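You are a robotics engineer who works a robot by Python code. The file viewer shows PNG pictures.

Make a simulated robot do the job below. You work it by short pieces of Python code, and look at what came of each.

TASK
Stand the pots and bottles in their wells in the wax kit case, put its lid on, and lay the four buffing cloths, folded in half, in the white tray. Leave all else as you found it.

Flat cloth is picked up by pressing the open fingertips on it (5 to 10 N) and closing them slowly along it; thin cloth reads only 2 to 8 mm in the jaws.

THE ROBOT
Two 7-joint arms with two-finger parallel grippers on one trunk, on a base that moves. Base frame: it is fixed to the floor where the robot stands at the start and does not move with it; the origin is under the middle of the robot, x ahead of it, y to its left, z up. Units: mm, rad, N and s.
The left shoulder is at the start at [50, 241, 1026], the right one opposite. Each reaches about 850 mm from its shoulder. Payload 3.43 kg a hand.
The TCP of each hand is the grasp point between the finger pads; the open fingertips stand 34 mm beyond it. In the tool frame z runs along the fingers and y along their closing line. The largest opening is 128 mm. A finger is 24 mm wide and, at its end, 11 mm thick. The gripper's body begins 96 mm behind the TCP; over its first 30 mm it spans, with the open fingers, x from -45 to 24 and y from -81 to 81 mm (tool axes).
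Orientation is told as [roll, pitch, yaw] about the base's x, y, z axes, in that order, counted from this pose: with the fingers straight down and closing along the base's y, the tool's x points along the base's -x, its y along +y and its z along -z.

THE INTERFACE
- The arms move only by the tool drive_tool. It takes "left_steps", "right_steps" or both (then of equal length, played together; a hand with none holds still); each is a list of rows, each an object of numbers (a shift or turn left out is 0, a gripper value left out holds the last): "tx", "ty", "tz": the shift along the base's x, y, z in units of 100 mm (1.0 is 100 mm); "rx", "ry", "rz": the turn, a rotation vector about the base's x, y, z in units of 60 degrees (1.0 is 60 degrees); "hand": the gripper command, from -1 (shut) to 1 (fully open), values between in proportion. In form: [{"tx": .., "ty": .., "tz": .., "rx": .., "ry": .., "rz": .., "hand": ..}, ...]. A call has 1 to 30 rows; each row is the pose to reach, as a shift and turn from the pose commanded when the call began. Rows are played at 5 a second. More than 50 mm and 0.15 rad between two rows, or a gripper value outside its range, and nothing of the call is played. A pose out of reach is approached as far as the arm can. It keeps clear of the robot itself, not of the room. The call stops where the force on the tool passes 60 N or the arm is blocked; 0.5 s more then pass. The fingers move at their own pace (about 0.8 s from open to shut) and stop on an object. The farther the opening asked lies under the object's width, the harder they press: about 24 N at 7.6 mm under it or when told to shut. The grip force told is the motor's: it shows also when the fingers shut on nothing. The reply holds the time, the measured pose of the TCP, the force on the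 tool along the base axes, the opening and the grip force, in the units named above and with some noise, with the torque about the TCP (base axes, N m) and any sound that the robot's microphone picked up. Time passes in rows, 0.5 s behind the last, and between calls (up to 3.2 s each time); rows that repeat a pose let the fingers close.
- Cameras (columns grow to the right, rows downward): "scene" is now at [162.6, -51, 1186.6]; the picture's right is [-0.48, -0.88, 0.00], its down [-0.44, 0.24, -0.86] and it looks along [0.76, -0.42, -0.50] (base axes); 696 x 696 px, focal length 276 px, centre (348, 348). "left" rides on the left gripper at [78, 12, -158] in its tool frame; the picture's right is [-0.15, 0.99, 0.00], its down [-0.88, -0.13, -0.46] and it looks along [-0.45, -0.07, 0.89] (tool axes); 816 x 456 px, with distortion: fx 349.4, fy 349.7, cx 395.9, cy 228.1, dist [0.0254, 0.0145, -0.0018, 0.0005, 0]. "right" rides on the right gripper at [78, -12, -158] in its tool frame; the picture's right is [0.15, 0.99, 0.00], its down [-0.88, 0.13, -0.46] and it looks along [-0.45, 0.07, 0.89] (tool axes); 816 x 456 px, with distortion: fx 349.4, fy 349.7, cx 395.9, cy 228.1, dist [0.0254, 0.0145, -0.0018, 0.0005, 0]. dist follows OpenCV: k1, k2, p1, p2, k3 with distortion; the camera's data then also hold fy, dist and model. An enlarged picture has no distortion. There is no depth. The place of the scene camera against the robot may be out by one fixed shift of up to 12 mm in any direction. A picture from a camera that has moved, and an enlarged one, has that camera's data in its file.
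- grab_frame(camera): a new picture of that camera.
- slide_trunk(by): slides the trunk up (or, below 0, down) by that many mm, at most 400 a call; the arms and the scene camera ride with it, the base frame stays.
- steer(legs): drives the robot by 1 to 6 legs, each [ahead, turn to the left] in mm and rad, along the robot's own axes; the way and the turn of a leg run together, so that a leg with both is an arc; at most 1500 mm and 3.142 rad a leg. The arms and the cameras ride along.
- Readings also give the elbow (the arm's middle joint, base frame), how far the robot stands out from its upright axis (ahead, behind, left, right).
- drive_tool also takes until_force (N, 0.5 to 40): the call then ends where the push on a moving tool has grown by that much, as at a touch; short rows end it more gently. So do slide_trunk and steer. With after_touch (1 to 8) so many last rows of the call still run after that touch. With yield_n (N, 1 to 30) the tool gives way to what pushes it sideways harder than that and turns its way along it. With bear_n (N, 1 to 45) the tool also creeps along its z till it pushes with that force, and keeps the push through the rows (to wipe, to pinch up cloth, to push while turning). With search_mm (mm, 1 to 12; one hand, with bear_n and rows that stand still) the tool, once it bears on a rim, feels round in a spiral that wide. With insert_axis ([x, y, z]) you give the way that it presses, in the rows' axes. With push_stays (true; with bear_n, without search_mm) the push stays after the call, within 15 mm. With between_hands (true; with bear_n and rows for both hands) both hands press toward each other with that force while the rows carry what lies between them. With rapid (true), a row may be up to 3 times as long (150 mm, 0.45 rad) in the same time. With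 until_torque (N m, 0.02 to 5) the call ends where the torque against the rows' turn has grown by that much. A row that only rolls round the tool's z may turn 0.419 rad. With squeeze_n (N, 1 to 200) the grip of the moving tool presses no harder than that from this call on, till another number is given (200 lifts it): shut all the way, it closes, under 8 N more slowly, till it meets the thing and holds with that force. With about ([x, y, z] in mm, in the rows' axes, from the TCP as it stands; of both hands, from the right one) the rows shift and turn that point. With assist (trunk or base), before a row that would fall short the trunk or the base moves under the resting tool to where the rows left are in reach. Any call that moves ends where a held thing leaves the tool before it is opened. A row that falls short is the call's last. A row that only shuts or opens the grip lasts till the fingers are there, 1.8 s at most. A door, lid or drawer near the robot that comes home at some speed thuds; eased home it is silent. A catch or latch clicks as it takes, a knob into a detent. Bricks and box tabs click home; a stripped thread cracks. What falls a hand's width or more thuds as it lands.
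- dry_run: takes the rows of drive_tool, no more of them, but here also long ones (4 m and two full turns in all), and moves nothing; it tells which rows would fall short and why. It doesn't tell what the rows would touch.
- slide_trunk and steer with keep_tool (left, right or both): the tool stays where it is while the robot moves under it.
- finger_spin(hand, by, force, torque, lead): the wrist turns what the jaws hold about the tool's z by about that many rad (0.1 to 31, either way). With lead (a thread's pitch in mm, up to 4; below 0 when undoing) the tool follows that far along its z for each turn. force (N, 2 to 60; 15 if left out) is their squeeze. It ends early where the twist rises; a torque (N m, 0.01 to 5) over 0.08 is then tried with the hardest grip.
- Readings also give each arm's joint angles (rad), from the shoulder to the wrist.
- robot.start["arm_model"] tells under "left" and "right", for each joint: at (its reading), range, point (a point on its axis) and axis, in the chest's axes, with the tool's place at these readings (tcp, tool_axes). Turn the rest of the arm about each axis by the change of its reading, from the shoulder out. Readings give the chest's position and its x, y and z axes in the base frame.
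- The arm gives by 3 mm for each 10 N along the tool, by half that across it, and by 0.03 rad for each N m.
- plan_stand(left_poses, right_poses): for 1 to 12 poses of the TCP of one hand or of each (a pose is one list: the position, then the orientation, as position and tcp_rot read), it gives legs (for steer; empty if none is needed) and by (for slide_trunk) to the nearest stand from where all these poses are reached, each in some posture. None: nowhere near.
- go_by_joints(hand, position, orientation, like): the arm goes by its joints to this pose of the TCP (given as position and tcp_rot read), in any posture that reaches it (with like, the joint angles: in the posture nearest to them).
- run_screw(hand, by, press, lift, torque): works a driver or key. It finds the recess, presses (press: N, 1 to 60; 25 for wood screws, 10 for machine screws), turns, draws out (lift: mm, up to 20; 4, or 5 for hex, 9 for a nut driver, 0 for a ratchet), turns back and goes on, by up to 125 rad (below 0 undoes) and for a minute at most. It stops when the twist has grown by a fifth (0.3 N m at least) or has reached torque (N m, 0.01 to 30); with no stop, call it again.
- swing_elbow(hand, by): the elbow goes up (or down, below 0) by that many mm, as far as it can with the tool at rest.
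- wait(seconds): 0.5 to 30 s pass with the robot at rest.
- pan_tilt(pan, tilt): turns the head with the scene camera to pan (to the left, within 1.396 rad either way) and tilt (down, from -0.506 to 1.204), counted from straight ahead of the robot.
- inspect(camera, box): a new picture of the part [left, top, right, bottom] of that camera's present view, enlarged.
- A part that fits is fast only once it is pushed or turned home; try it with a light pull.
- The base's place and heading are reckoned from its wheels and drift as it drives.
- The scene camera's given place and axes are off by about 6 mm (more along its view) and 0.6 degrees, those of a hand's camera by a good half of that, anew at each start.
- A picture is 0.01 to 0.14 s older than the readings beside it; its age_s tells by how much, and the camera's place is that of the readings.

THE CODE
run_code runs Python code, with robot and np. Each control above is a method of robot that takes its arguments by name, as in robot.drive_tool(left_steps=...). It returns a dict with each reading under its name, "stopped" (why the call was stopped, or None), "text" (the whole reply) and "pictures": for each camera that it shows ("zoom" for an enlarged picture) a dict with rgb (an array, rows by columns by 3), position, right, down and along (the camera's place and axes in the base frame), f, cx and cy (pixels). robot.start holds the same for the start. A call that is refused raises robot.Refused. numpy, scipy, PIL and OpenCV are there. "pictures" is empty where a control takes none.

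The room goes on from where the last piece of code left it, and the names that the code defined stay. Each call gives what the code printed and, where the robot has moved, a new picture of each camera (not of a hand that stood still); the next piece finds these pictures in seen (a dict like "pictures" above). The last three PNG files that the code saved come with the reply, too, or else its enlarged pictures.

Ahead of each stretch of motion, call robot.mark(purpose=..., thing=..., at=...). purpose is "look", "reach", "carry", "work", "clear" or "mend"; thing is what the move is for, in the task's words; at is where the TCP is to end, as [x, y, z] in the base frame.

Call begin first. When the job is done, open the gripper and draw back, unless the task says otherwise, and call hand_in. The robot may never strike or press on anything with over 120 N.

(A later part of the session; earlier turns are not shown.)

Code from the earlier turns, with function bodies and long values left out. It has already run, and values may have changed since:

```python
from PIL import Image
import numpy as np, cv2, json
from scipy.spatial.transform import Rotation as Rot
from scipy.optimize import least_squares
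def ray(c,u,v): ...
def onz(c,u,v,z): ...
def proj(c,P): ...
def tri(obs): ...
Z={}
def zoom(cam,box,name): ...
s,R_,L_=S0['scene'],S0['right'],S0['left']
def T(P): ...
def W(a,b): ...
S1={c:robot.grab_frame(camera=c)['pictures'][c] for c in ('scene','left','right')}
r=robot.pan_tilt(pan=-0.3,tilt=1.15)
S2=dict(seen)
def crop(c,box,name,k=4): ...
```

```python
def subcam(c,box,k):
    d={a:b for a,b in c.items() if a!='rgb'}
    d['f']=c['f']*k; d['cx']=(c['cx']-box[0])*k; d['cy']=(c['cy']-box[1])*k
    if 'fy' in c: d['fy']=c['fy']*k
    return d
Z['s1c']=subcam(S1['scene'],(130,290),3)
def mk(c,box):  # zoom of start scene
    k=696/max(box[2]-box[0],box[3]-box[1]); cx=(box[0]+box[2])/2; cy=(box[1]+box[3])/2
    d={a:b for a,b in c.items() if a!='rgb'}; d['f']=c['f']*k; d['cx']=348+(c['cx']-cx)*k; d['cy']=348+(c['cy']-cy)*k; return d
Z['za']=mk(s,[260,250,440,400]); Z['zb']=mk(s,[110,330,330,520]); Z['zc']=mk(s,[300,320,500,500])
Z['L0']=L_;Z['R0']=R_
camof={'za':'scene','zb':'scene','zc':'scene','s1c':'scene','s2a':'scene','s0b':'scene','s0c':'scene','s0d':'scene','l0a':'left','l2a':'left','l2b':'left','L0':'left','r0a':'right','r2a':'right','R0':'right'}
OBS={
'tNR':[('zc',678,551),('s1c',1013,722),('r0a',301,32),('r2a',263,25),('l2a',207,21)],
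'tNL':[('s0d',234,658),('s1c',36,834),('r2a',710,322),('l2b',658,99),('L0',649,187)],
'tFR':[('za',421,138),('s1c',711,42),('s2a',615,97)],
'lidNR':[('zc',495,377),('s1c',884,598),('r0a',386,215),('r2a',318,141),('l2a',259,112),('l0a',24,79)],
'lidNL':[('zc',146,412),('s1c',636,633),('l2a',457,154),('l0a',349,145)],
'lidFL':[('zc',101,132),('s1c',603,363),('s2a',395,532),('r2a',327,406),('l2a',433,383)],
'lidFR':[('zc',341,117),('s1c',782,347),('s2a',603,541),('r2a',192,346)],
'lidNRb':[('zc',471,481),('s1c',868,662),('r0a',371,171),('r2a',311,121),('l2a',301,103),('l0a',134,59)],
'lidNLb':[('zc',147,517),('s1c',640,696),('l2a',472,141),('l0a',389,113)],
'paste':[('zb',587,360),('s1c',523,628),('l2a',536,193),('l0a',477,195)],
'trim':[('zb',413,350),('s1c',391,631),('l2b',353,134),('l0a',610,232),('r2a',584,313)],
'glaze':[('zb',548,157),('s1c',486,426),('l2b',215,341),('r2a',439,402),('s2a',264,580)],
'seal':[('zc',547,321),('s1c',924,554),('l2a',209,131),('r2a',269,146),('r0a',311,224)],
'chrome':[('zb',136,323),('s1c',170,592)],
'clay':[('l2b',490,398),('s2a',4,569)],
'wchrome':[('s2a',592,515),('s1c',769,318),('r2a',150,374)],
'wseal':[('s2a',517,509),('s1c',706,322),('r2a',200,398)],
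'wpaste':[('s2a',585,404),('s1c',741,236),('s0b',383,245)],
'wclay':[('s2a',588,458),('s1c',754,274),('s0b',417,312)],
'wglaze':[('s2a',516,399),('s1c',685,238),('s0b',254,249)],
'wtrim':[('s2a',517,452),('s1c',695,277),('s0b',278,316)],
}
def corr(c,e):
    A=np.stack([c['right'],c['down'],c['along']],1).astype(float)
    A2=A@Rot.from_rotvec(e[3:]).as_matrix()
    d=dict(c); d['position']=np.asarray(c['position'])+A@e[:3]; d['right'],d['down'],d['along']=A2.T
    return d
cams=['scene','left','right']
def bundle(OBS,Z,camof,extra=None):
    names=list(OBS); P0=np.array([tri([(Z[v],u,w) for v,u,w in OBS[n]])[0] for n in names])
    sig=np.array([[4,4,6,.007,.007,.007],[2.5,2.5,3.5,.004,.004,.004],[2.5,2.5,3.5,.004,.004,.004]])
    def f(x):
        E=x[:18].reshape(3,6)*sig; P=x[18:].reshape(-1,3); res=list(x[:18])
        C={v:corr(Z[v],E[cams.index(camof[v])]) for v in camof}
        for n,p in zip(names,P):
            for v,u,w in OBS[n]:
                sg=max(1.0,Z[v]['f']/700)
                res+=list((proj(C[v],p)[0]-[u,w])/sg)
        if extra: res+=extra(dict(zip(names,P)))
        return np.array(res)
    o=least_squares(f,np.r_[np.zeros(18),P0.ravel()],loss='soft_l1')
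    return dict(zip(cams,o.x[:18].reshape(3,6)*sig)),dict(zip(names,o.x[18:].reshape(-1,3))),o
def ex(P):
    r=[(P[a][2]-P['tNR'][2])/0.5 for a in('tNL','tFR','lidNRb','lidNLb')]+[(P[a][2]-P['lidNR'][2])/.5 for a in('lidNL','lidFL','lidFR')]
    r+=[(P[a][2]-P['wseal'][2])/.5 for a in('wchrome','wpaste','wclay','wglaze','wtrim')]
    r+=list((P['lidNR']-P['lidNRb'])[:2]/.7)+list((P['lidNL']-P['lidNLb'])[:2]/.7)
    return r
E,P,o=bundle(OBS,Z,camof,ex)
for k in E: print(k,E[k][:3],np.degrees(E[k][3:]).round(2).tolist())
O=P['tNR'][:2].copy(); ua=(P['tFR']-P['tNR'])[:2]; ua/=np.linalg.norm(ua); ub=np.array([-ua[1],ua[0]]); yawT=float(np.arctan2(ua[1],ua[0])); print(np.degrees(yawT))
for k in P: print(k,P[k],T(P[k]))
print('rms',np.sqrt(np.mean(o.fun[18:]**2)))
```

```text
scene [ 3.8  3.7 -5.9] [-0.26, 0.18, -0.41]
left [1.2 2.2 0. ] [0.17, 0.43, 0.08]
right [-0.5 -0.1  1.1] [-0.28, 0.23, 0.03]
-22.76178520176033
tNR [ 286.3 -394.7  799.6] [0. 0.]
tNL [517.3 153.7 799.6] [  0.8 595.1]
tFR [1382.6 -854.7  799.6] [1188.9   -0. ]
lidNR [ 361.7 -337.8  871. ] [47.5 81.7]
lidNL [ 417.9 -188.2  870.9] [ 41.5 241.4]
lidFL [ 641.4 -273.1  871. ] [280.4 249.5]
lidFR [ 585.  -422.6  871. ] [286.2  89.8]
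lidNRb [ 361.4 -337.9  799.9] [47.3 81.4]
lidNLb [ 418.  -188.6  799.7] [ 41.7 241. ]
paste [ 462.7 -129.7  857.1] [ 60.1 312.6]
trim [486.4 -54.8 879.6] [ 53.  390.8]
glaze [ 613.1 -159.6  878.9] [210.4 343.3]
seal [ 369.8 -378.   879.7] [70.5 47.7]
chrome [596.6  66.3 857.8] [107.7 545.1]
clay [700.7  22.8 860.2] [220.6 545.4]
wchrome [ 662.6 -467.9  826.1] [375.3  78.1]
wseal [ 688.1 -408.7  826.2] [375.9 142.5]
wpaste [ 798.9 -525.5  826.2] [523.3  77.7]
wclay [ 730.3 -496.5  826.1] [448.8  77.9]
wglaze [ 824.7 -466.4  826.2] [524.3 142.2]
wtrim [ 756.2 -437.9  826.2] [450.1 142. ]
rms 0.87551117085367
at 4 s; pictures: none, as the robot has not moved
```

```python
ZT=800.
def C(n): return corr(Z[n],E[camof[n]])
c=C('s2a')
for k,p in {'pink':[(170,70),(364,84),(349,191),(133,176)],'purple':[(593,98),(599,206)],'yellow':[(131,188),(350,204),(85,316)],'teal':[(606,221),(614,357),(430,347)]}.items():
    print(k,[T(onz(c,*q,804)) for q in p])
c1=C('s0c')
print('purple',[T(onz(c1,*q,804)) for q in [(260,240),(545,236),(586,323),(254,328)]],'teal',[T(onz(c1,*q,804)) for q in [(260,340),(601,336),(668,465)]])
cs=C('s1c')
print('tray top NL',tri([(c,46,482),(cs,274,362)]), 'FL',tri([(c,112,271),(cs,346,184)]),'NR',tri([(c,420,513),(cs,624,342),(C('za'),297,419)]),'FR',tri([(c,430,292),(cs,604,174),(C('za'),273,248)]))
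for z in (855,860,865): print(z,[T(onz(c,*q,z)) for q in [(46,482),(112,271),(430,292),(420,513)]])
print('tray bottom',T(onz(c,63,546,800)),T(onz(c,385,570,800)))
print('case',[T(onz(c,*q,830)) for q in [(474,366),(636,374),(653,546)]],T(onz(c,649,583,800)))
cl=C('l2a'); cr=C('r2a'); cz=C('zc')
for nm,ob in {'hNL':[(cz,268,239),(cl,355,235),(cr,353,272)],'hNR':[(cz,298,236),(cl,337,233),(cr,340,263)],'hFR':[(cz,263,156),(cl,337,312),(cr,295,326)]}.items():
    p,e=tri(ob); print(nm,p,T(p),e)
cl=C('l2b')
print('paste dia',np.linalg.norm(onz(cl,174,100,857)-onz(cl,265,102,857)),'clay',np.linalg.norm(onz(cl,457,393,860)-onz(cl,523,400,860)),'trim',np.linalg.norm(onz(cl,325,123,860)-onz(cl,377,120,860)),'glaze',np.linalg.norm(onz(cl,191,316,860)-onz(cl,246,318,860)))
cb=C('s0b')
for k,(a,b) in {'paste':((323,246),(443,244)),'clay':((360,313),(474,311)),'chrome':((398,392),(510,390)),'glaze':((214,250),(295,248)),'trim':((239,317),(318,315)),'seal':((269,395),(342,394))}.items():
    print('well',k,np.linalg.norm(onz(cb,*a,826)-onz(cb,*b,826)))
zb=C('zb')
print('chrome dia',np.linalg.norm(onz(zb,91,343,855)-onz(zb,188,320,855)))
zc=C('zc'); print('seal dia',np.linalg.norm(onz(zc,504,362,858)-onz(zc,567,368,858)))
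```

```text
pink [array([1180.9,  573.2]), array([1173.2,  321.3]), array([917.8, 323.1]), array([921.3, 576.4])]
purple [array([1170.8,   30.7]), array([918.7,  36.3])]
yellow [array([895.4, 574.2]), array([890.4, 320.1]), array([646.9, 578.8])]
teal [array([888.3,  30.1]), array([638.5,  36. ]), array([634.3, 221.3])]
purple [array([1174.7,  282.3]), array([1168.6,   28.3]), array([919.8,  35.7]), array([928.3, 287.5])] teal [array([899.9, 283.1]), array([888.3,  30. ]), array([641. ,  34.7])]
tray top NL (array([788.4, -24.7, 861.1]), [1.3, 1.3]) FL (array([1096.1, -143.6,  845.3]), [1.4, 1.4]) NR (array([ 664.5, -304.5,  863.1]), [0.5, 0.7, 0.3]) FR (array([ 950.7, -424.4,  857.7]), [0.4, 0.7, 1.1])
855 [array([327.3, 537.2]), array([629.6, 538. ]), array([629.5, 229.8]), array([323.9, 229.1])]
860 [array([320.7, 534.5]), array([619.8, 535.3]), array([619.7, 230.4]), array([317.4, 229.6])]
865 [array([314.2, 531.8]), array([610. , 532.6]), array([609.9, 230.9]), array([310.9, 230.2])]
tray bottom [320.  534.5] [321.3 250.7]
case [array([563.4, 181.9]), array([568.2,  29.1]), array([338.1,  31.1])] [330.3  22.9]
hNL [ 468.4 -285.8  894.1] [125.8 170.8] [1.8, 1.1, 1.1]
hNR [ 462.7 -299.7  894.8] [125.9 155.8] [1.6, 0.5, 2.1]
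hFR [ 535.  -327.3  894.2] [203.3 158.3] [1.9, 1.1, 2.9]
paste dia 53.93794814187473 clay 48.685074168929425 trim 31.0654158100691 glaze 37.22394230341616
well paste 60.036541221668706
well clay 52.88507106519366
well chrome 47.837521747730655
well glaze 40.19958385493069
well trim 36.36023354212067
well seal 30.873756865190916
chrome dia 43.11887472535474
seal dia 29.222002543057968
at 4 s; pictures: none, as the robot has not moved
```

```python
R0m=np.diag([-1.,1,-1])
def Rrpy(rpy): return Rot.from_euler('xyz',rpy).as_matrix()@R0m
def rpy_of(R): return Rot.from_matrix(R@R0m.T).as_euler('xyz')
def Ryt(yaw,tilt=0.,side=0.):
    # yaw: closing line along y turned by yaw; tilt>0: fingertips point ahead (away from camera side)
    return Rot.from_euler('z',yaw).as_matrix()@Rot.from_euler('y',-tilt).as_matrix()@Rot.from_euler('x',side).as_matrix()@R0m
ST={'last':r}
def upd(r): ST['last']=r; return r
def meas(h,r=None):
    r=r or ST['last']; return np.array(r[h+'_position'],float),Rrpy(r[h+'_tcp_rot'])
CMD={h:meas(h) for h in('left','right')}
GR={'left':1.,'right':1.}
def g_of(mm): return float(np.clip(mm/64.-1,-1,1))
from scipy.spatial.transform import Slerp
from scipy.ndimage import gaussian_filter1d
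def path(h,wps,step=40.,rstep=0.12,n=None,blend=25.,ease=True):
    """wps: list of (pos,R or None,opening mm or None) -> list of (pos,R,g); corners rounded, eased ends"""
    p,Rm=CMD[h]; g=GR[h]; K=[(np.array(p),Rm,g)]
    for w in wps:
        q=np.array(w[0],float); Rq=w[1] if len(w)>1 and w[1] is not None else K[-1][1]
        gq=g_of(w[2]) if len(w)>2 and w[2] is not None else K[-1][2]; K.append((q,Rq,gq))
    cost=[max(np.linalg.norm(b[0]-a[0])/step,Rot.from_matrix(b[1]@a[1].T).magnitude()/rstep,1e-3) for a,b in zip(K,K[1:])]
    t=np.r_[0,np.cumsum(cost)]; tt=np.linspace(0,t[-1],600)
    Pp=np.stack([np.interp(tt,t,[k[0][i] for k in K]) for i in range(3)],1)
    if len(K)>2 and blend>0:
        sg=min(blend/step/(t[-1]/600),100)
        ext=np.r_[2*Pp[0]-Pp[:0:-1],Pp,2*Pp[-1]-Pp[-2::-1]]
        Pp=gaussian_filter1d(ext,sg,axis=0)[599:1199]
    sl=Slerp(t,Rot.from_matrix([k[1] for k in K])); G=np.interp(tt,t,[k[2] for k in K])
    if n is None: n=int(np.ceil(t[-1]))+(2 if ease else 0)
    w=np.ones(n)
    if ease and n>=4: w[0]=w[-1]=.35; w[1]=w[-2]=.7
    s_=np.cumsum(w)/w.sum()*t[-1]; s_[-1]=t[-1]
    return [(np.array([np.interp(x,tt,Pp[:,i]) for i in range(3)]),sl(min(x,t[-1])).as_matrix(),float(np.interp(x,tt,G))) for x in s_]
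def rows(h,pts,base=None):
    p0,Rb=base or CMD[h]; out=[]
    for p,Rm,g in pts:
        d=(p-p0)/100; rv=Rot.from_matrix(Rm@Rb.T).as_rotvec()/(np.pi/3)
        out.append(dict(tx=float(d[0]),ty=float(d[1]),tz=float(d[2]),rx=float(rv[0]),ry=float(rv[1]),rz=float(rv[2]),hand=float(g)))
    return out
def brief(r,hs=('left','right')):
    print('t',r['clock'],'stopped:',r['stopped'])
    for h in hs:
        print(' ',h,r[h+'_position'],r[h+'_tcp_rot'],'F',r[h+'_force'],'T',r[h+'_torque'],'w',r[h+'_gripper_width'],'gf',r[h+'_grip_force'],'q',r[h+'_joint angles'],'elb',r[h+'_elbow'])
    known=('clock','left_','right_','trunk travel','robot x','stands out','chest ','head pan')
    for l in r['text'].split('\n'):
        if not l.startswith(known): print('  >',l)
def play(pp,quiet=False,**kw):
    n=len(next(iter(pp.values()))); 
    for i in range(0,n,30):
        a={h+'_steps':rows(h,p[i:i+30]) for h,p in pp.items()}
        r=upd(robot.drive_tool(**a,**kw))
        for h,p in pp.items():
            e=p[i:i+30][-1]; GR[h]=e[2]
            m=meas(h,r)
            if r['stopped'] or kw.get('bear_n') or np.linalg.norm(m[0]-e[0])>8: CMD[h]=m
            else: CMD[h]=(e[0],e[1])
        if r['stopped']: break
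    if not quiet: brief(r,tuple(pp))
    return r
def both(wl,wr,**kw):
    n=max(len(path('left',wl,**kw)),len(path('right',wr,**kw)))
    return {'left':path('left',wl,n=n,**kw),'right':path('right',wr,n=n,**kw)}
def dry(pp):
    a={}
    for h,p in pp.items():
        if len(p)>30: p=[p[int(round(i))] for i in np.linspace(0,len(p)-1,30)]
        a[h+'_steps']=rows(h,p)
    r=robot.dry_run(**a); print(r['text']); return r
D=np.radians
pp=both([([400,120,1160],Ryt(D(-45))),([320,320,1160],Ryt(D(-90)))],[([369.8,-378,965],Ryt(D(55)),56)])
print(len(pp['left'])); dry(pp)
```

```text
16
every row is in reach
at 4 s; pictures: scene
```

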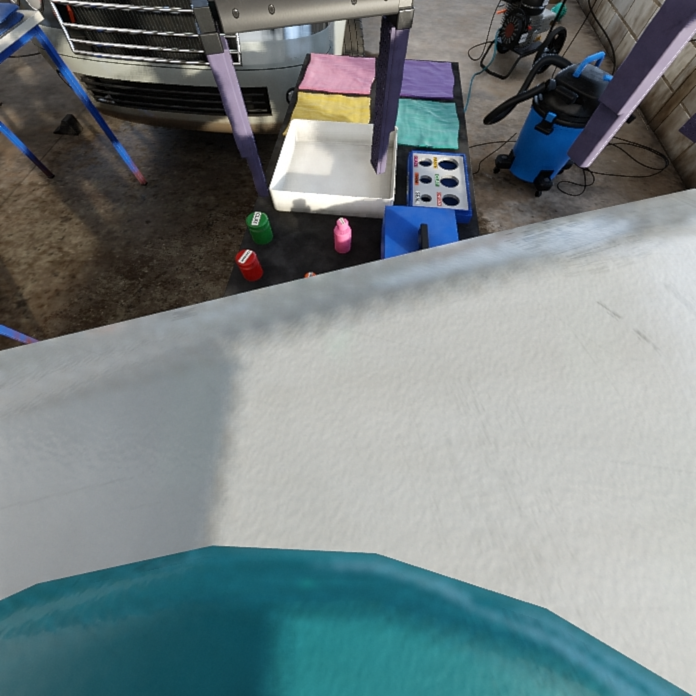

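```python
robot.mark(purpose='reach',thing='SEAL bottle',at=[370,-378,872])
robot.pan_tilt(pan=-0.5,tilt=0.65)
r=play(pp)
zoom('right',[250,90,560,290],'r3a')
```

```text
t 9.7 stopped: None
  left [319.8, 320.5, 1160.4] [0.0, 0.0, -1.574] F [-0.8, -0.1, 0.4] T [-0.02, -0.13, 0.05] w 128.1 gf 0.1 q [1.937, 1.264, -1.318, 2.115, 2.011, -2.012, -0.607] elb [153.0, 531.0, 1261.0]
  right [370.0, -378.1, 965.4] [0.002, 0.003, 0.956] F [1.1, -1.8, 0.7] T [0.37, 0.07, 0.19] w 55.0 gf 0.1 q [-0.525, 2.019, 0.257, 2.058, 1.791, -1.131, -0.344] elb [136.0, -518.0, 1326.0]
  > left joints allow a turn about the tool's z of: [2.269, -3.665]
  > right joints allow a turn about the tool's z of: [3.665, -2.618]
at 10 s; pictures: scene, right, left, r3a.png
```

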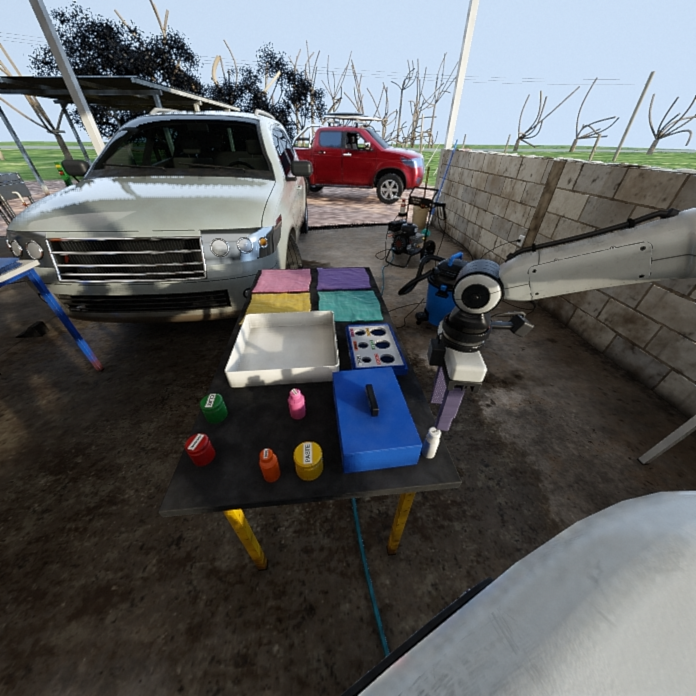

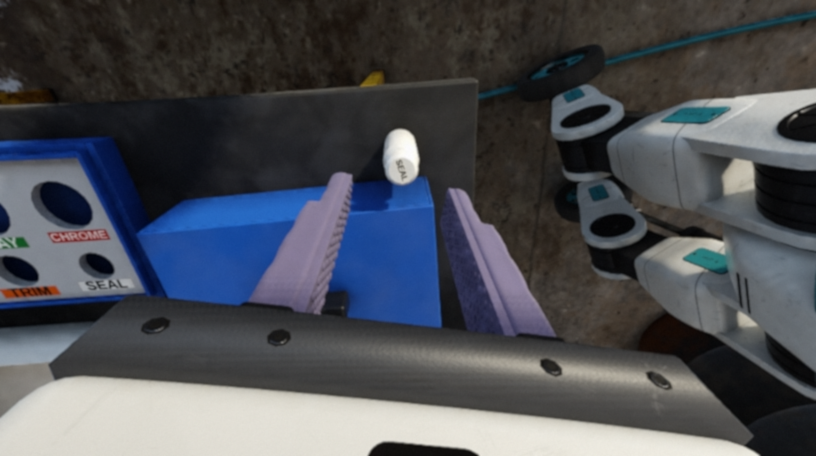

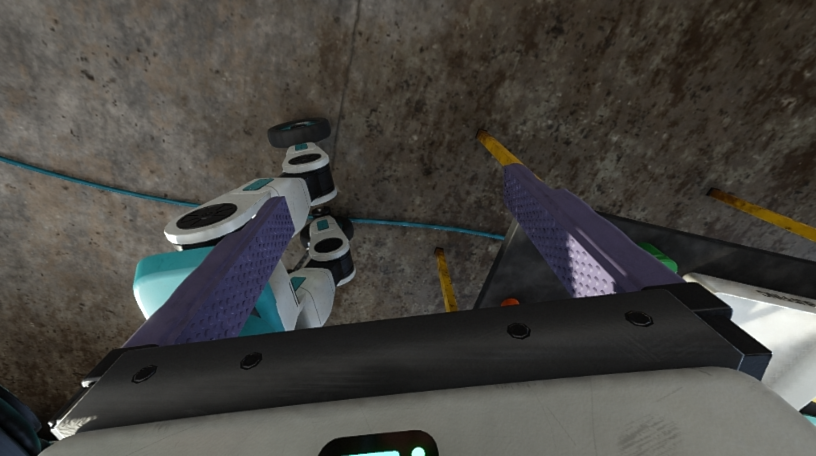

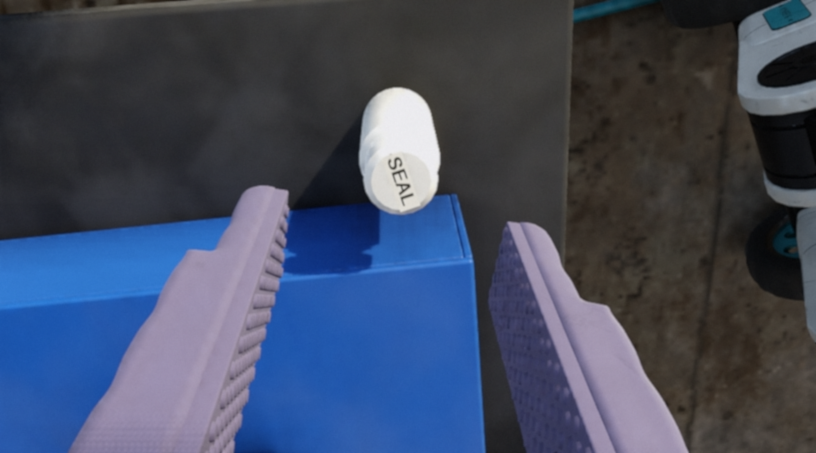

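```python
S3=dict(seen)
zoom('right',[0,120,200,310],'r3b'); zoom('scene',[300,305,420,425],'s3a'); zoom('scene',[155,370,465,530],'s3b')
Z['R3']=S3['right']; Z['L3']=S3['left']
camof.update({'r3a':'right','r3b':'right','s3a':'scene','s3b':'scene','R3':'right','L3':'left'})
```

```text
at 10 s; pictures: r3b.png, s3a.png, s3b.png
```

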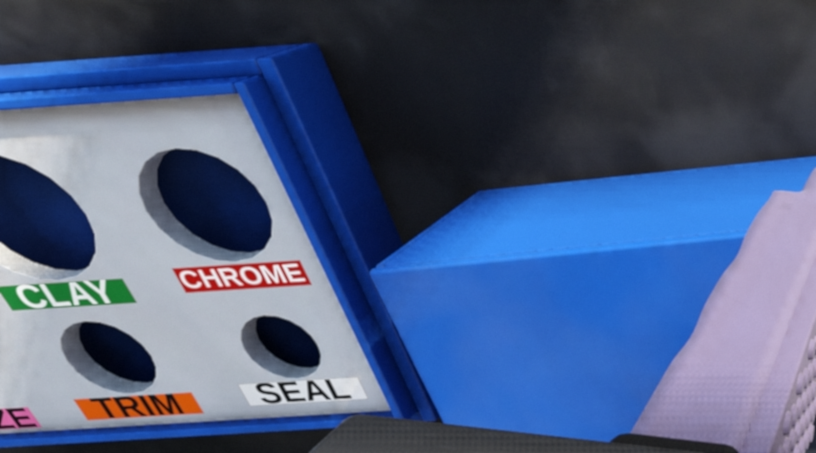

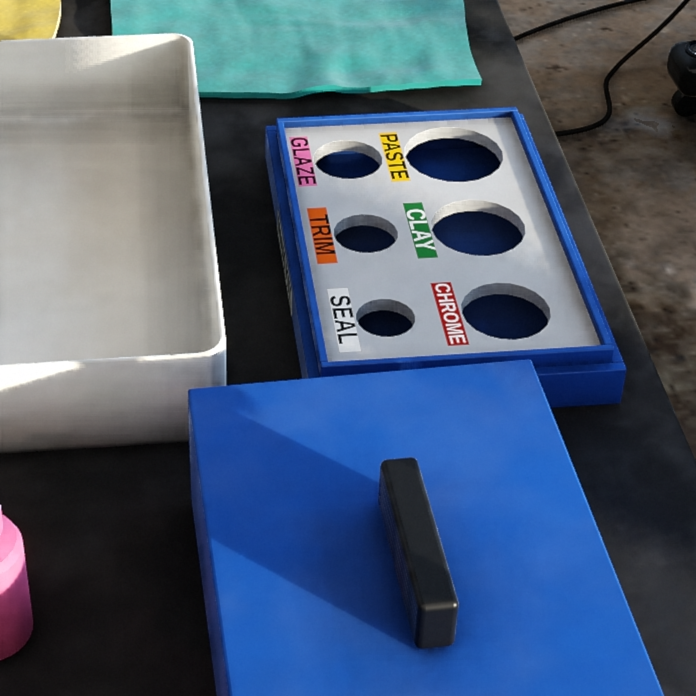

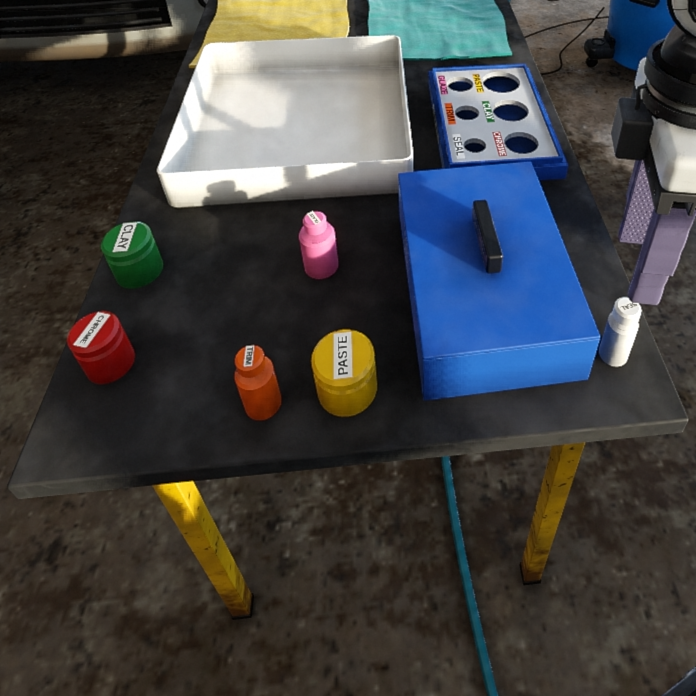

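```python
def add(n,v,u,w): OBS.setdefault(n,[]).append((v,u,w))
for n,p in {'wglaze':(349,160),'wpaste':(454,154.7),'wtrim':(366.5,233),'wclay':(478.5,227.3),'wseal':(386.5,317.5),'wchrome':(506,310.7),'lidFL':(188,390),'lidFR':(531,360),'cNRb':(620,402),'cNRt':(627,367),'lipNR':(615,347),'lipFR':(517,107),'lipFL':(276,118),'cFLt':(265,127)}.items(): add(n,'s3a',*p)
for n,p in {'wchrome':(205,204.5),'wseal':(281,345.5),'wtrim':(108.3,356),'lidFR':(370,270),'cNRb':(315,43),'cNRt':(271,56),'lipNR':(247,78)}.items(): add(n,'r3b',*p)
for n,p in {'cNRb':(601,495),'cNRt':(608,447),'lipNR':(591,420),'lipFR':(457,200),'lipFL':(168,209),'cFLt':(154,222)}.items(): add(n,'s0b',*p)
for n,p in {'seal':(401,183),'lidNR':(473,260),'lidNRb':(456,195)}.items(): add(n,'r3a',*p)
add('tNR','R3',477,79); add('tNL','L3',515,221) if False else None
for n,p in {'tNR':(688,419),'tNL':(8,488),'lidNR':(600,335),'lidNL':(421,357),'lidNRb':(589,379),'lidNLb':(425,399),'paste':(343,354),'trim':(249,356),'glaze':(314,219),'seal':(628,306),'chrome':(92,330),'clay':(125,237)}.items(): add(n,'s3b',*p)
E,P,o=bundle(OBS,Z,camof,ex)
for k in E: print(k,E[k][:3],np.degrees(E[k][3:]).round(2).tolist())
O=P['tNR'][:2].copy(); ua=(P['tFR']-P['tNR'])[:2]; ua/=np.linalg.norm(ua); ub=np.array([-ua[1],ua[0]]); yawT=float(np.arctan2(ua[1],ua[0])); print(np.degrees(yawT))
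for k in P: print(k,P[k],T(P[k]))
print('rms',np.sqrt(np.mean(o.fun[18:]**2)))
cr,cl=C('R3'),C('L3')
def ony(c,u,v,y):
    o_,d=ray(c,u,v); return o_+d*(y-o_[1])/d[1]
print('R knee disc',tri([(cr,585,117),(cl,329,246)]))
for u,v in [(552,130),(575,180),(610,150),(625,195),(660,110),(700,210),(727,260),(750,330),(790,385),(517,90)]: print((u,v),[ony(cr,u,v,y) for y in (-150,-100,0,100)])
print('left cam'); 
for u,v in [(338,195),(310,210),(355,270),(335,290),(330,125),(290,290)]: print((u,v),[ony(cl,u,v,y) for y in (150,100,0,-100)])
```

```text
scene [ 7.7  4.1 -5.6] [-0.36, 0.16, -0.41]
left [-2.   0.1 -0.2] [0.22, 0.44, 0.07]
right [-2.5 -2.2  0.1] [-0.17, 0.24, -0.0]
-22.70019135969027
tNR [ 283.8 -397.3  799.2] [0. 0.]
tNL [514.1 150.8 799.2] [  1.  594.5]
tFR [1374.5 -853.6  799.2] [1182.3   -0. ]
lidNR [ 358.9 -340.2  870.6] [47.2 81.7]
lidNL [ 415.2 -190.9  870.5] [ 41.6 241.2]
lidFL [ 638.1 -275.5  870.6] [279.8 249.1]
lidFR [ 581.8 -425.   870.4] [285.7  89.5]
lidNRb [ 358.6 -340.2  799.7] [47.  81.5]
lidNLb [ 415.2 -191.5  799.3] [ 41.8 240.6]
paste [ 459.7 -132.6  857. ] [ 60.1 312.2]
trim [483.1 -57.8 879.7] [ 52.9 390.2]
glaze [ 609.7 -162.2  878.6] [209.9 342.7]
seal [ 367.  -379.7  880.1] [70.  48.4]
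chrome [592.3  62.8 858.3] [107.1 543.5]
clay [697.1  19.9 859.9] [220.3 544.4]
wchrome [ 659.4 -470.   825.9] [374.6  77.9]
wseal [ 684.2 -410.8  826. ] [374.6 142.1]
wpaste [ 794.1 -526.7  826. ] [520.8  77.6]
wclay [ 726.3 -498.1  825.9] [447.2  77.8]
wglaze [ 819.8 -467.9  826. ] [521.8 141.7]
wtrim [ 752.1 -439.7  826. ] [448.4 141.7]
cNRb [ 596.  -499.9  799.5] [327.7  25.9]
cNRt [ 595.6 -500.1  822.2] [327.3  25.5]
lipNR [ 602.5 -497.   830.2] [332.5  31.1]
lipFR [ 814.8 -586.6  829.7] [562.9  30.3]
lipFL [ 872.2 -447.8  830.8] [562.3 180.5]
cFLt [ 877.9 -443.   822.4] [565.8 187.2]
rms 0.8493499333009477
R knee disc (array([  29.2, -139.8,  319.7]), [5.7, 5.7])
(552, 130) [array([  98. , -150. ,  332.4]), array([  58.4, -100. ,  201.2]), array([-20.9,  -0. , -61.3]), array([-100.2,  100. , -323.7])]
(575, 180) [array([ 161.4, -150. ,  581.7]), array([ 132.3, -100. ,  491.8]), array([ 74.1,   0. , 312.1]), array([ 15.8, 100. , 132.4])]
(610, 150) [array([  82.1, -150. ,  534.4]), array([  39.8, -100. ,  436.7]), array([-44.7,   0. , 241.3]), array([-129.3,  100. ,   45.9])]
(625, 195) [array([ 137.4, -150. ,  675.2]), array([ 104.3, -100. ,  600.9]), array([ 38.1,   0. , 452.2]), array([-28.1, 100. , 303.5])]
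(660, 110) [array([ -34.7, -150. ,  471.1]), array([ -96.3, -100. ,  362.8]), array([-219.7,    0. ,  146.4]), array([-343.,  100.,  -70.])]
(700, 210) [array([ 105.6, -150. ,  758.2]), array([  67.2, -100. ,  697.6]), array([ -9.6,  -0. , 576.5]), array([-86.4, 100. , 455.4])]
(727, 260) [array([ 140.2, -150. ,  837.7]), array([ 107.5, -100. ,  790.4]), array([ 42.2,   0. , 695.6]), array([-23.1, 100. , 600.9])]
(750, 330) [array([ 180.6, -150. ,  909.7]), array([ 154.7, -100. ,  874.3]), array([102.8,   0. , 803.5]), array([ 50.9, 100. , 732.6])]
(790, 385) [array([ 194.6, -150. ,  953.3]), array([ 171. , -100. ,  925.1]), array([123.8,   0. , 868.7]), array([ 76.5, 100. , 812.3])]
(517, 90) [array([  21.8, -150. , -152.5]), array([ -30.5, -100. , -364.2]), array([-135.1,    0. , -787.6]), array([ -239.7,   100. , -1211. ])]
left cam
(338, 195) [array([176.8, 150. , 640.9]), array([145.9, 100. , 503.9]), array([ 84.2,   0. , 230. ]), array([  22.5, -100. ,  -43.9])]
(310, 210) [array([130.3, 150. , 701.6]), array([ 90. , 100. , 576.9]), array([  9.6,   0. , 327.4]), array([ -70.9, -100. ,   77.9])]
(355, 270) [array([241.4, 150. , 933.9]), array([223.5, 100. , 856. ]), array([187.8,   0. , 700.1]), array([ 152.1, -100. ,  544.2])]
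(335, 290) [array([220.2, 150. , 972.8]), array([198.1, 100. , 902.6]), array([153.9,   0. , 762.4]), array([ 109.7, -100. ,  622.1])]
(330, 125) [array([  16.5,  150. , -241.7]), array([ -46.6,  100. , -556.4]), array([ -172.9,     0. , -1185.8]), array([ -299.2,  -100. , -1815.3])]
(290, 290) [array([160.3, 150. , 960.3]), array([126.1, 100. , 887.7]), array([ 57.7,   0. , 742.5]), array([ -10.6, -100. ,  597.2])]
at 10 s; pictures: none, as the robot has not moved
```

```python
def hold(h,mm,n=1): p,Rm=CMD[h]; return [(p,Rm,g_of(mm))]*n
p=P['seal'][:2]
r=play({'right':path('right',[([*p,925],None,48),([*p,869],None,48)],step=25)})
G0=robot.grab_frame(camera='right')['pictures']['right']; Image.fromarray(G0['rgb']).save('g0.png')
r=play({'right':hold('right',0)},squeeze_n=15)
```

```text
t 11.4 stopped: None
  right [366.8, -379.9, 868.8] [0.003, -0.004, 0.962] F [0.7, -2.1, 1.5] T [0.68, 0.01, 0.06] w 48.1 gf 0.1 q [-0.866, 2.07, 0.276, 1.998, 1.634, -0.855, -0.276] elb [179.0, -511.0, 1300.0]
  > right joints allow a turn about the tool's z of: [3.491, -2.618]
t 12.7 stopped: None
  right [367.0, -379.9, 868.8] [0.003, -0.004, 0.962] F [0.9, -1.8, 1.9] T [0.62, 0.05, 0.06] w 26.9 gf 13.7 q [-0.866, 2.07, 0.276, 1.998, 1.632, -0.855, -0.274] elb [179.0, -511.0, 1300.0]
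  > right joints allow a turn about the tool's z of: [3.491, -2.618]
at 13 s; pictures: scene, right, g0.png
```

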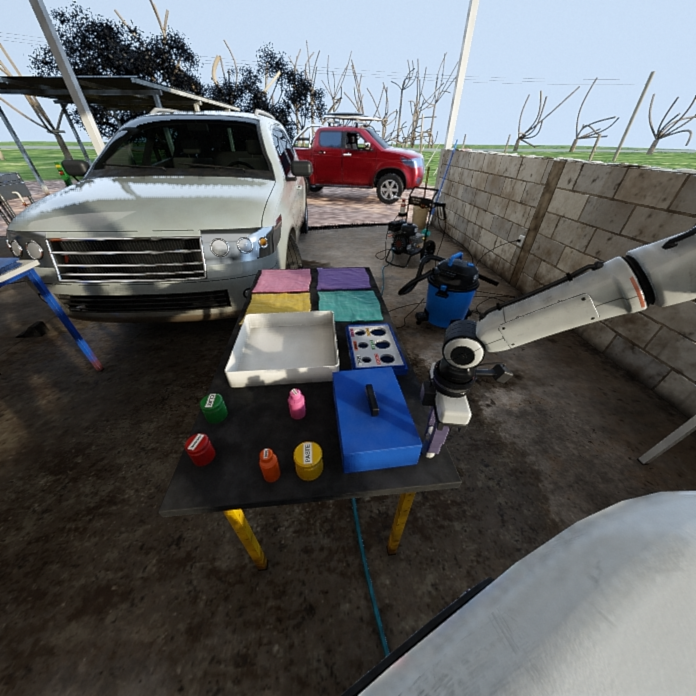

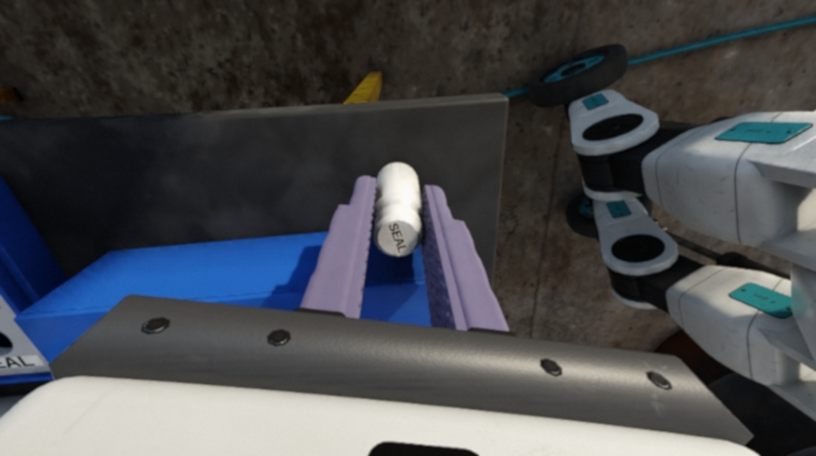

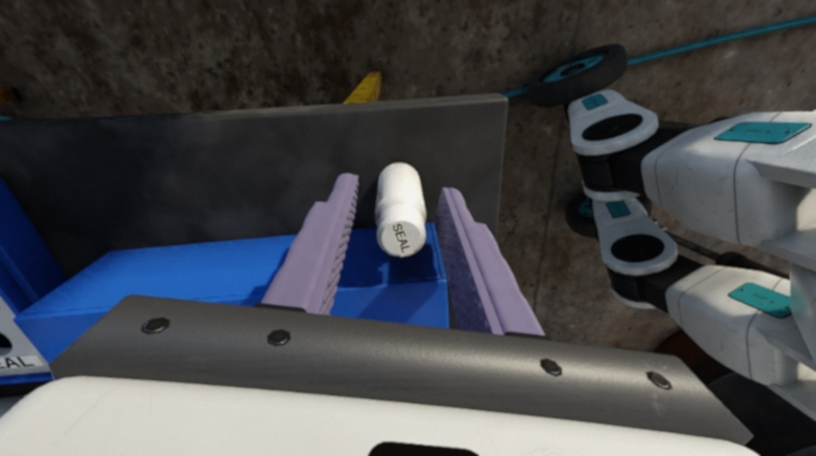

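```python
Z['G0']=G0; camof['G0']='right'; add('seal','G0',401,238.5); add('tNR','G0',508,95)
robot.mark(purpose='carry',thing='SEAL bottle',at=[684,-411,872])
p=CMD['right'][0]
r=play({'right':path('right',[([p[0],p[1],990],)],step=35)})
def resync():
    for h in('left','right'): CMD[h]=meas(h)
r=upd(robot.steer(legs=[[175,0]])); resync(); brief(r); print(r['robot x, y, heading'],r['stands out'])
pp={'right':path('right',[([684,-411,950],Ryt(yawT))])}
dry(pp)
```

```text
t 14.3 stopped: None
  right [366.6, -380.0, 990.7] [0.0, 0.0, 0.962] F [1.6, -1.0, -1.2] T [0.48, 0.23, -0.08] w 26.9 gf 13.1 q [-0.422, 1.993, 0.244, 2.07, 1.824, -1.211, -0.368] elb [122.0, -522.0, 1328.0]
  > right joints allow a turn about the tool's z of: [3.665, -2.618]
t 16.1 stopped: None
  left [499.0, 320.3, 1160.0] [0.0, 0.0, -1.573] F [-0.2, 0.1, 0.6] T [-0.19, 0.01, -0.14] w 128.1 gf 0.0 q [1.937, 1.262, -1.318, 2.115, 2.011, -2.011, -0.606] elb [332.0, 530.0, 1261.0]
  right [546.4, -379.7, 990.3] [0.0, 0.002, 0.962] F [1.0, -1.8, 0.5] T [0.5, 0.13, 0.03] w 26.9 gf 14.0 q [-0.426, 1.995, 0.246, 2.07, 1.824, -1.21, -0.367] elb [302.0, -522.0, 1328.0]
[178.0, 2.6, 0.001] [430.0, 280.0, 600.0, 600.0]
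every row is in reach
at 16 s; pictures: scene, right, left
```

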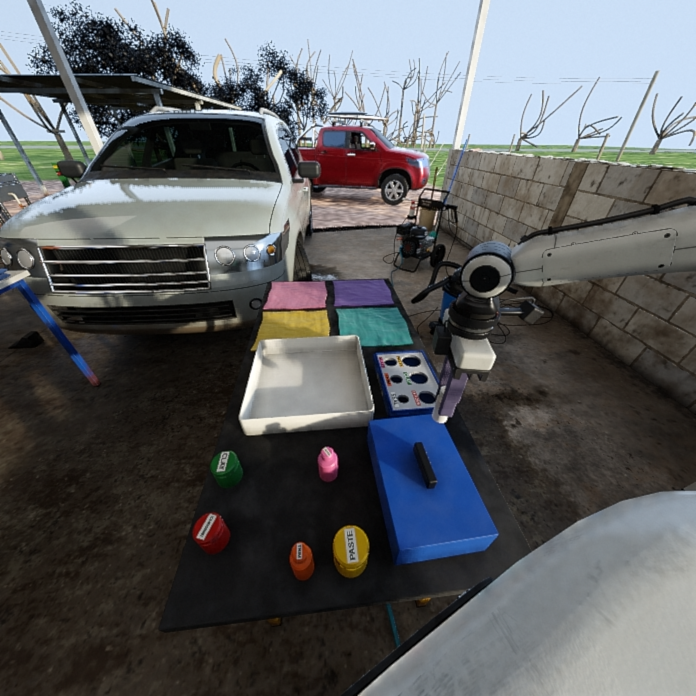

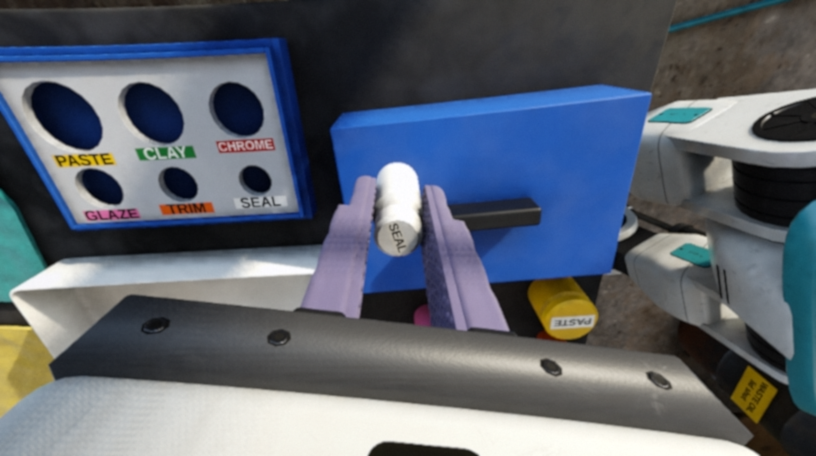

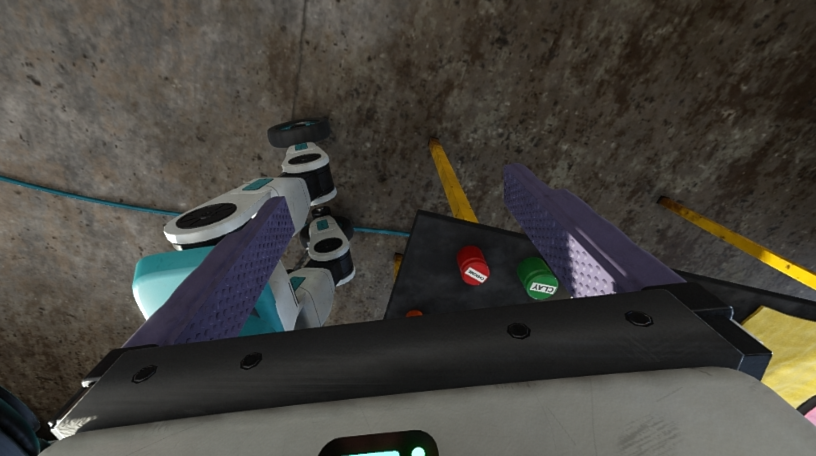

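```python
S4=dict(seen); print(r['chest position'],r['chest axes'])
zoom('right',[0,30,330,235],'r4a'); zoom('right',[320,70,660,345],'r4b'); zoom('scene',[340,330,460,450],'s4a')
```

```text
[179.3, -0.4, 1215.6] [[1.0, 0.0006, -0.0005], [-0.0006, 1.0, 0.0], [0.0005, 0.0, 1.0]]
at 16 s; pictures: r4a.png, r4b.png, s4a.png
```

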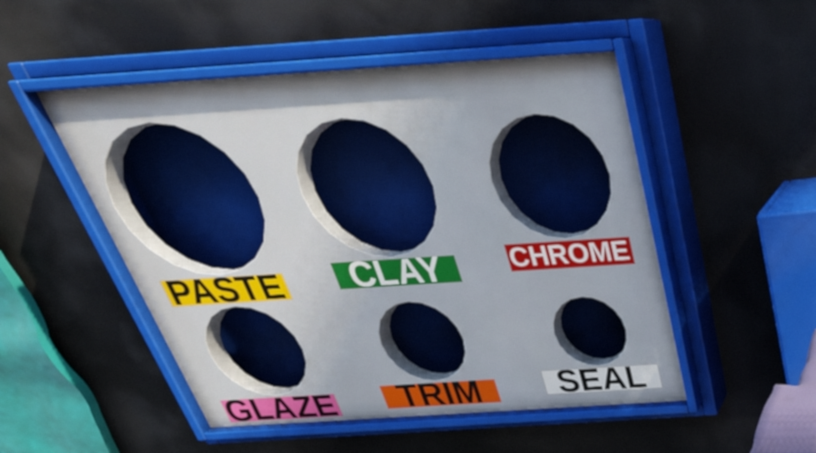

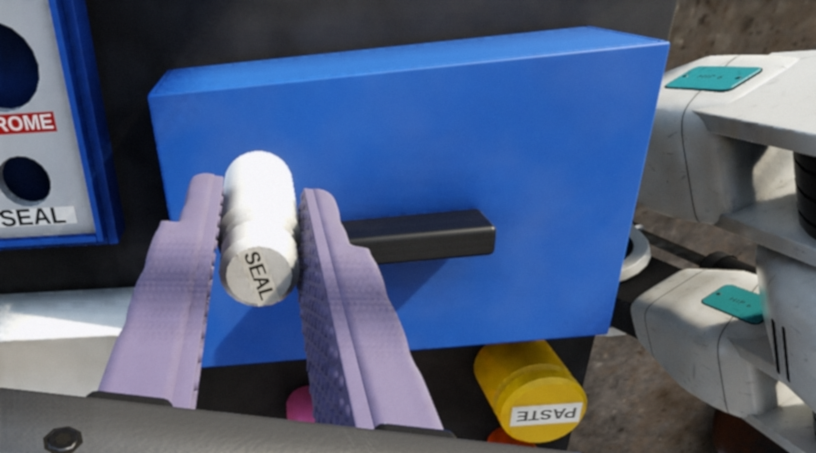

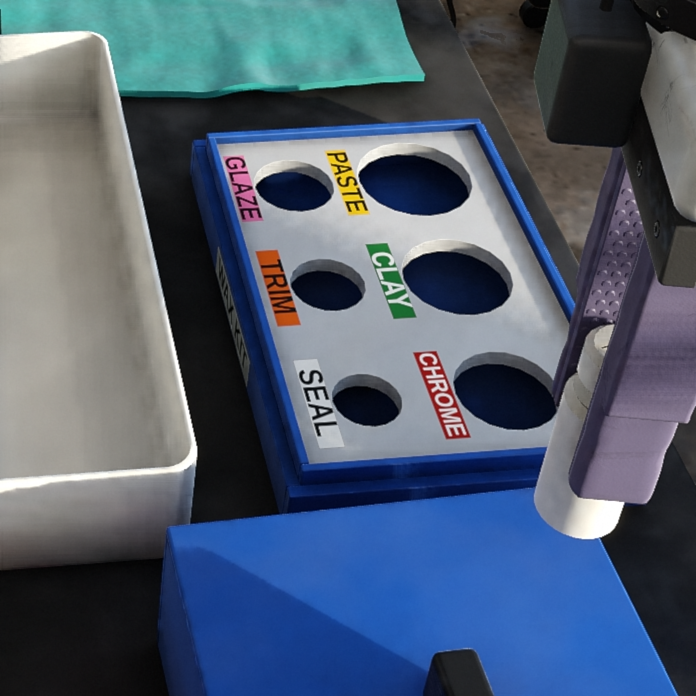

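```python
zoom('scene',[150,400,510,640],'s4b'); zoom('left',[400,200,600,320],'l4a'); zoom('right',[370,150,430,270],'r4c')
```

```text
at 16 s; pictures: s4b.png, l4a.png, r4c.png
```

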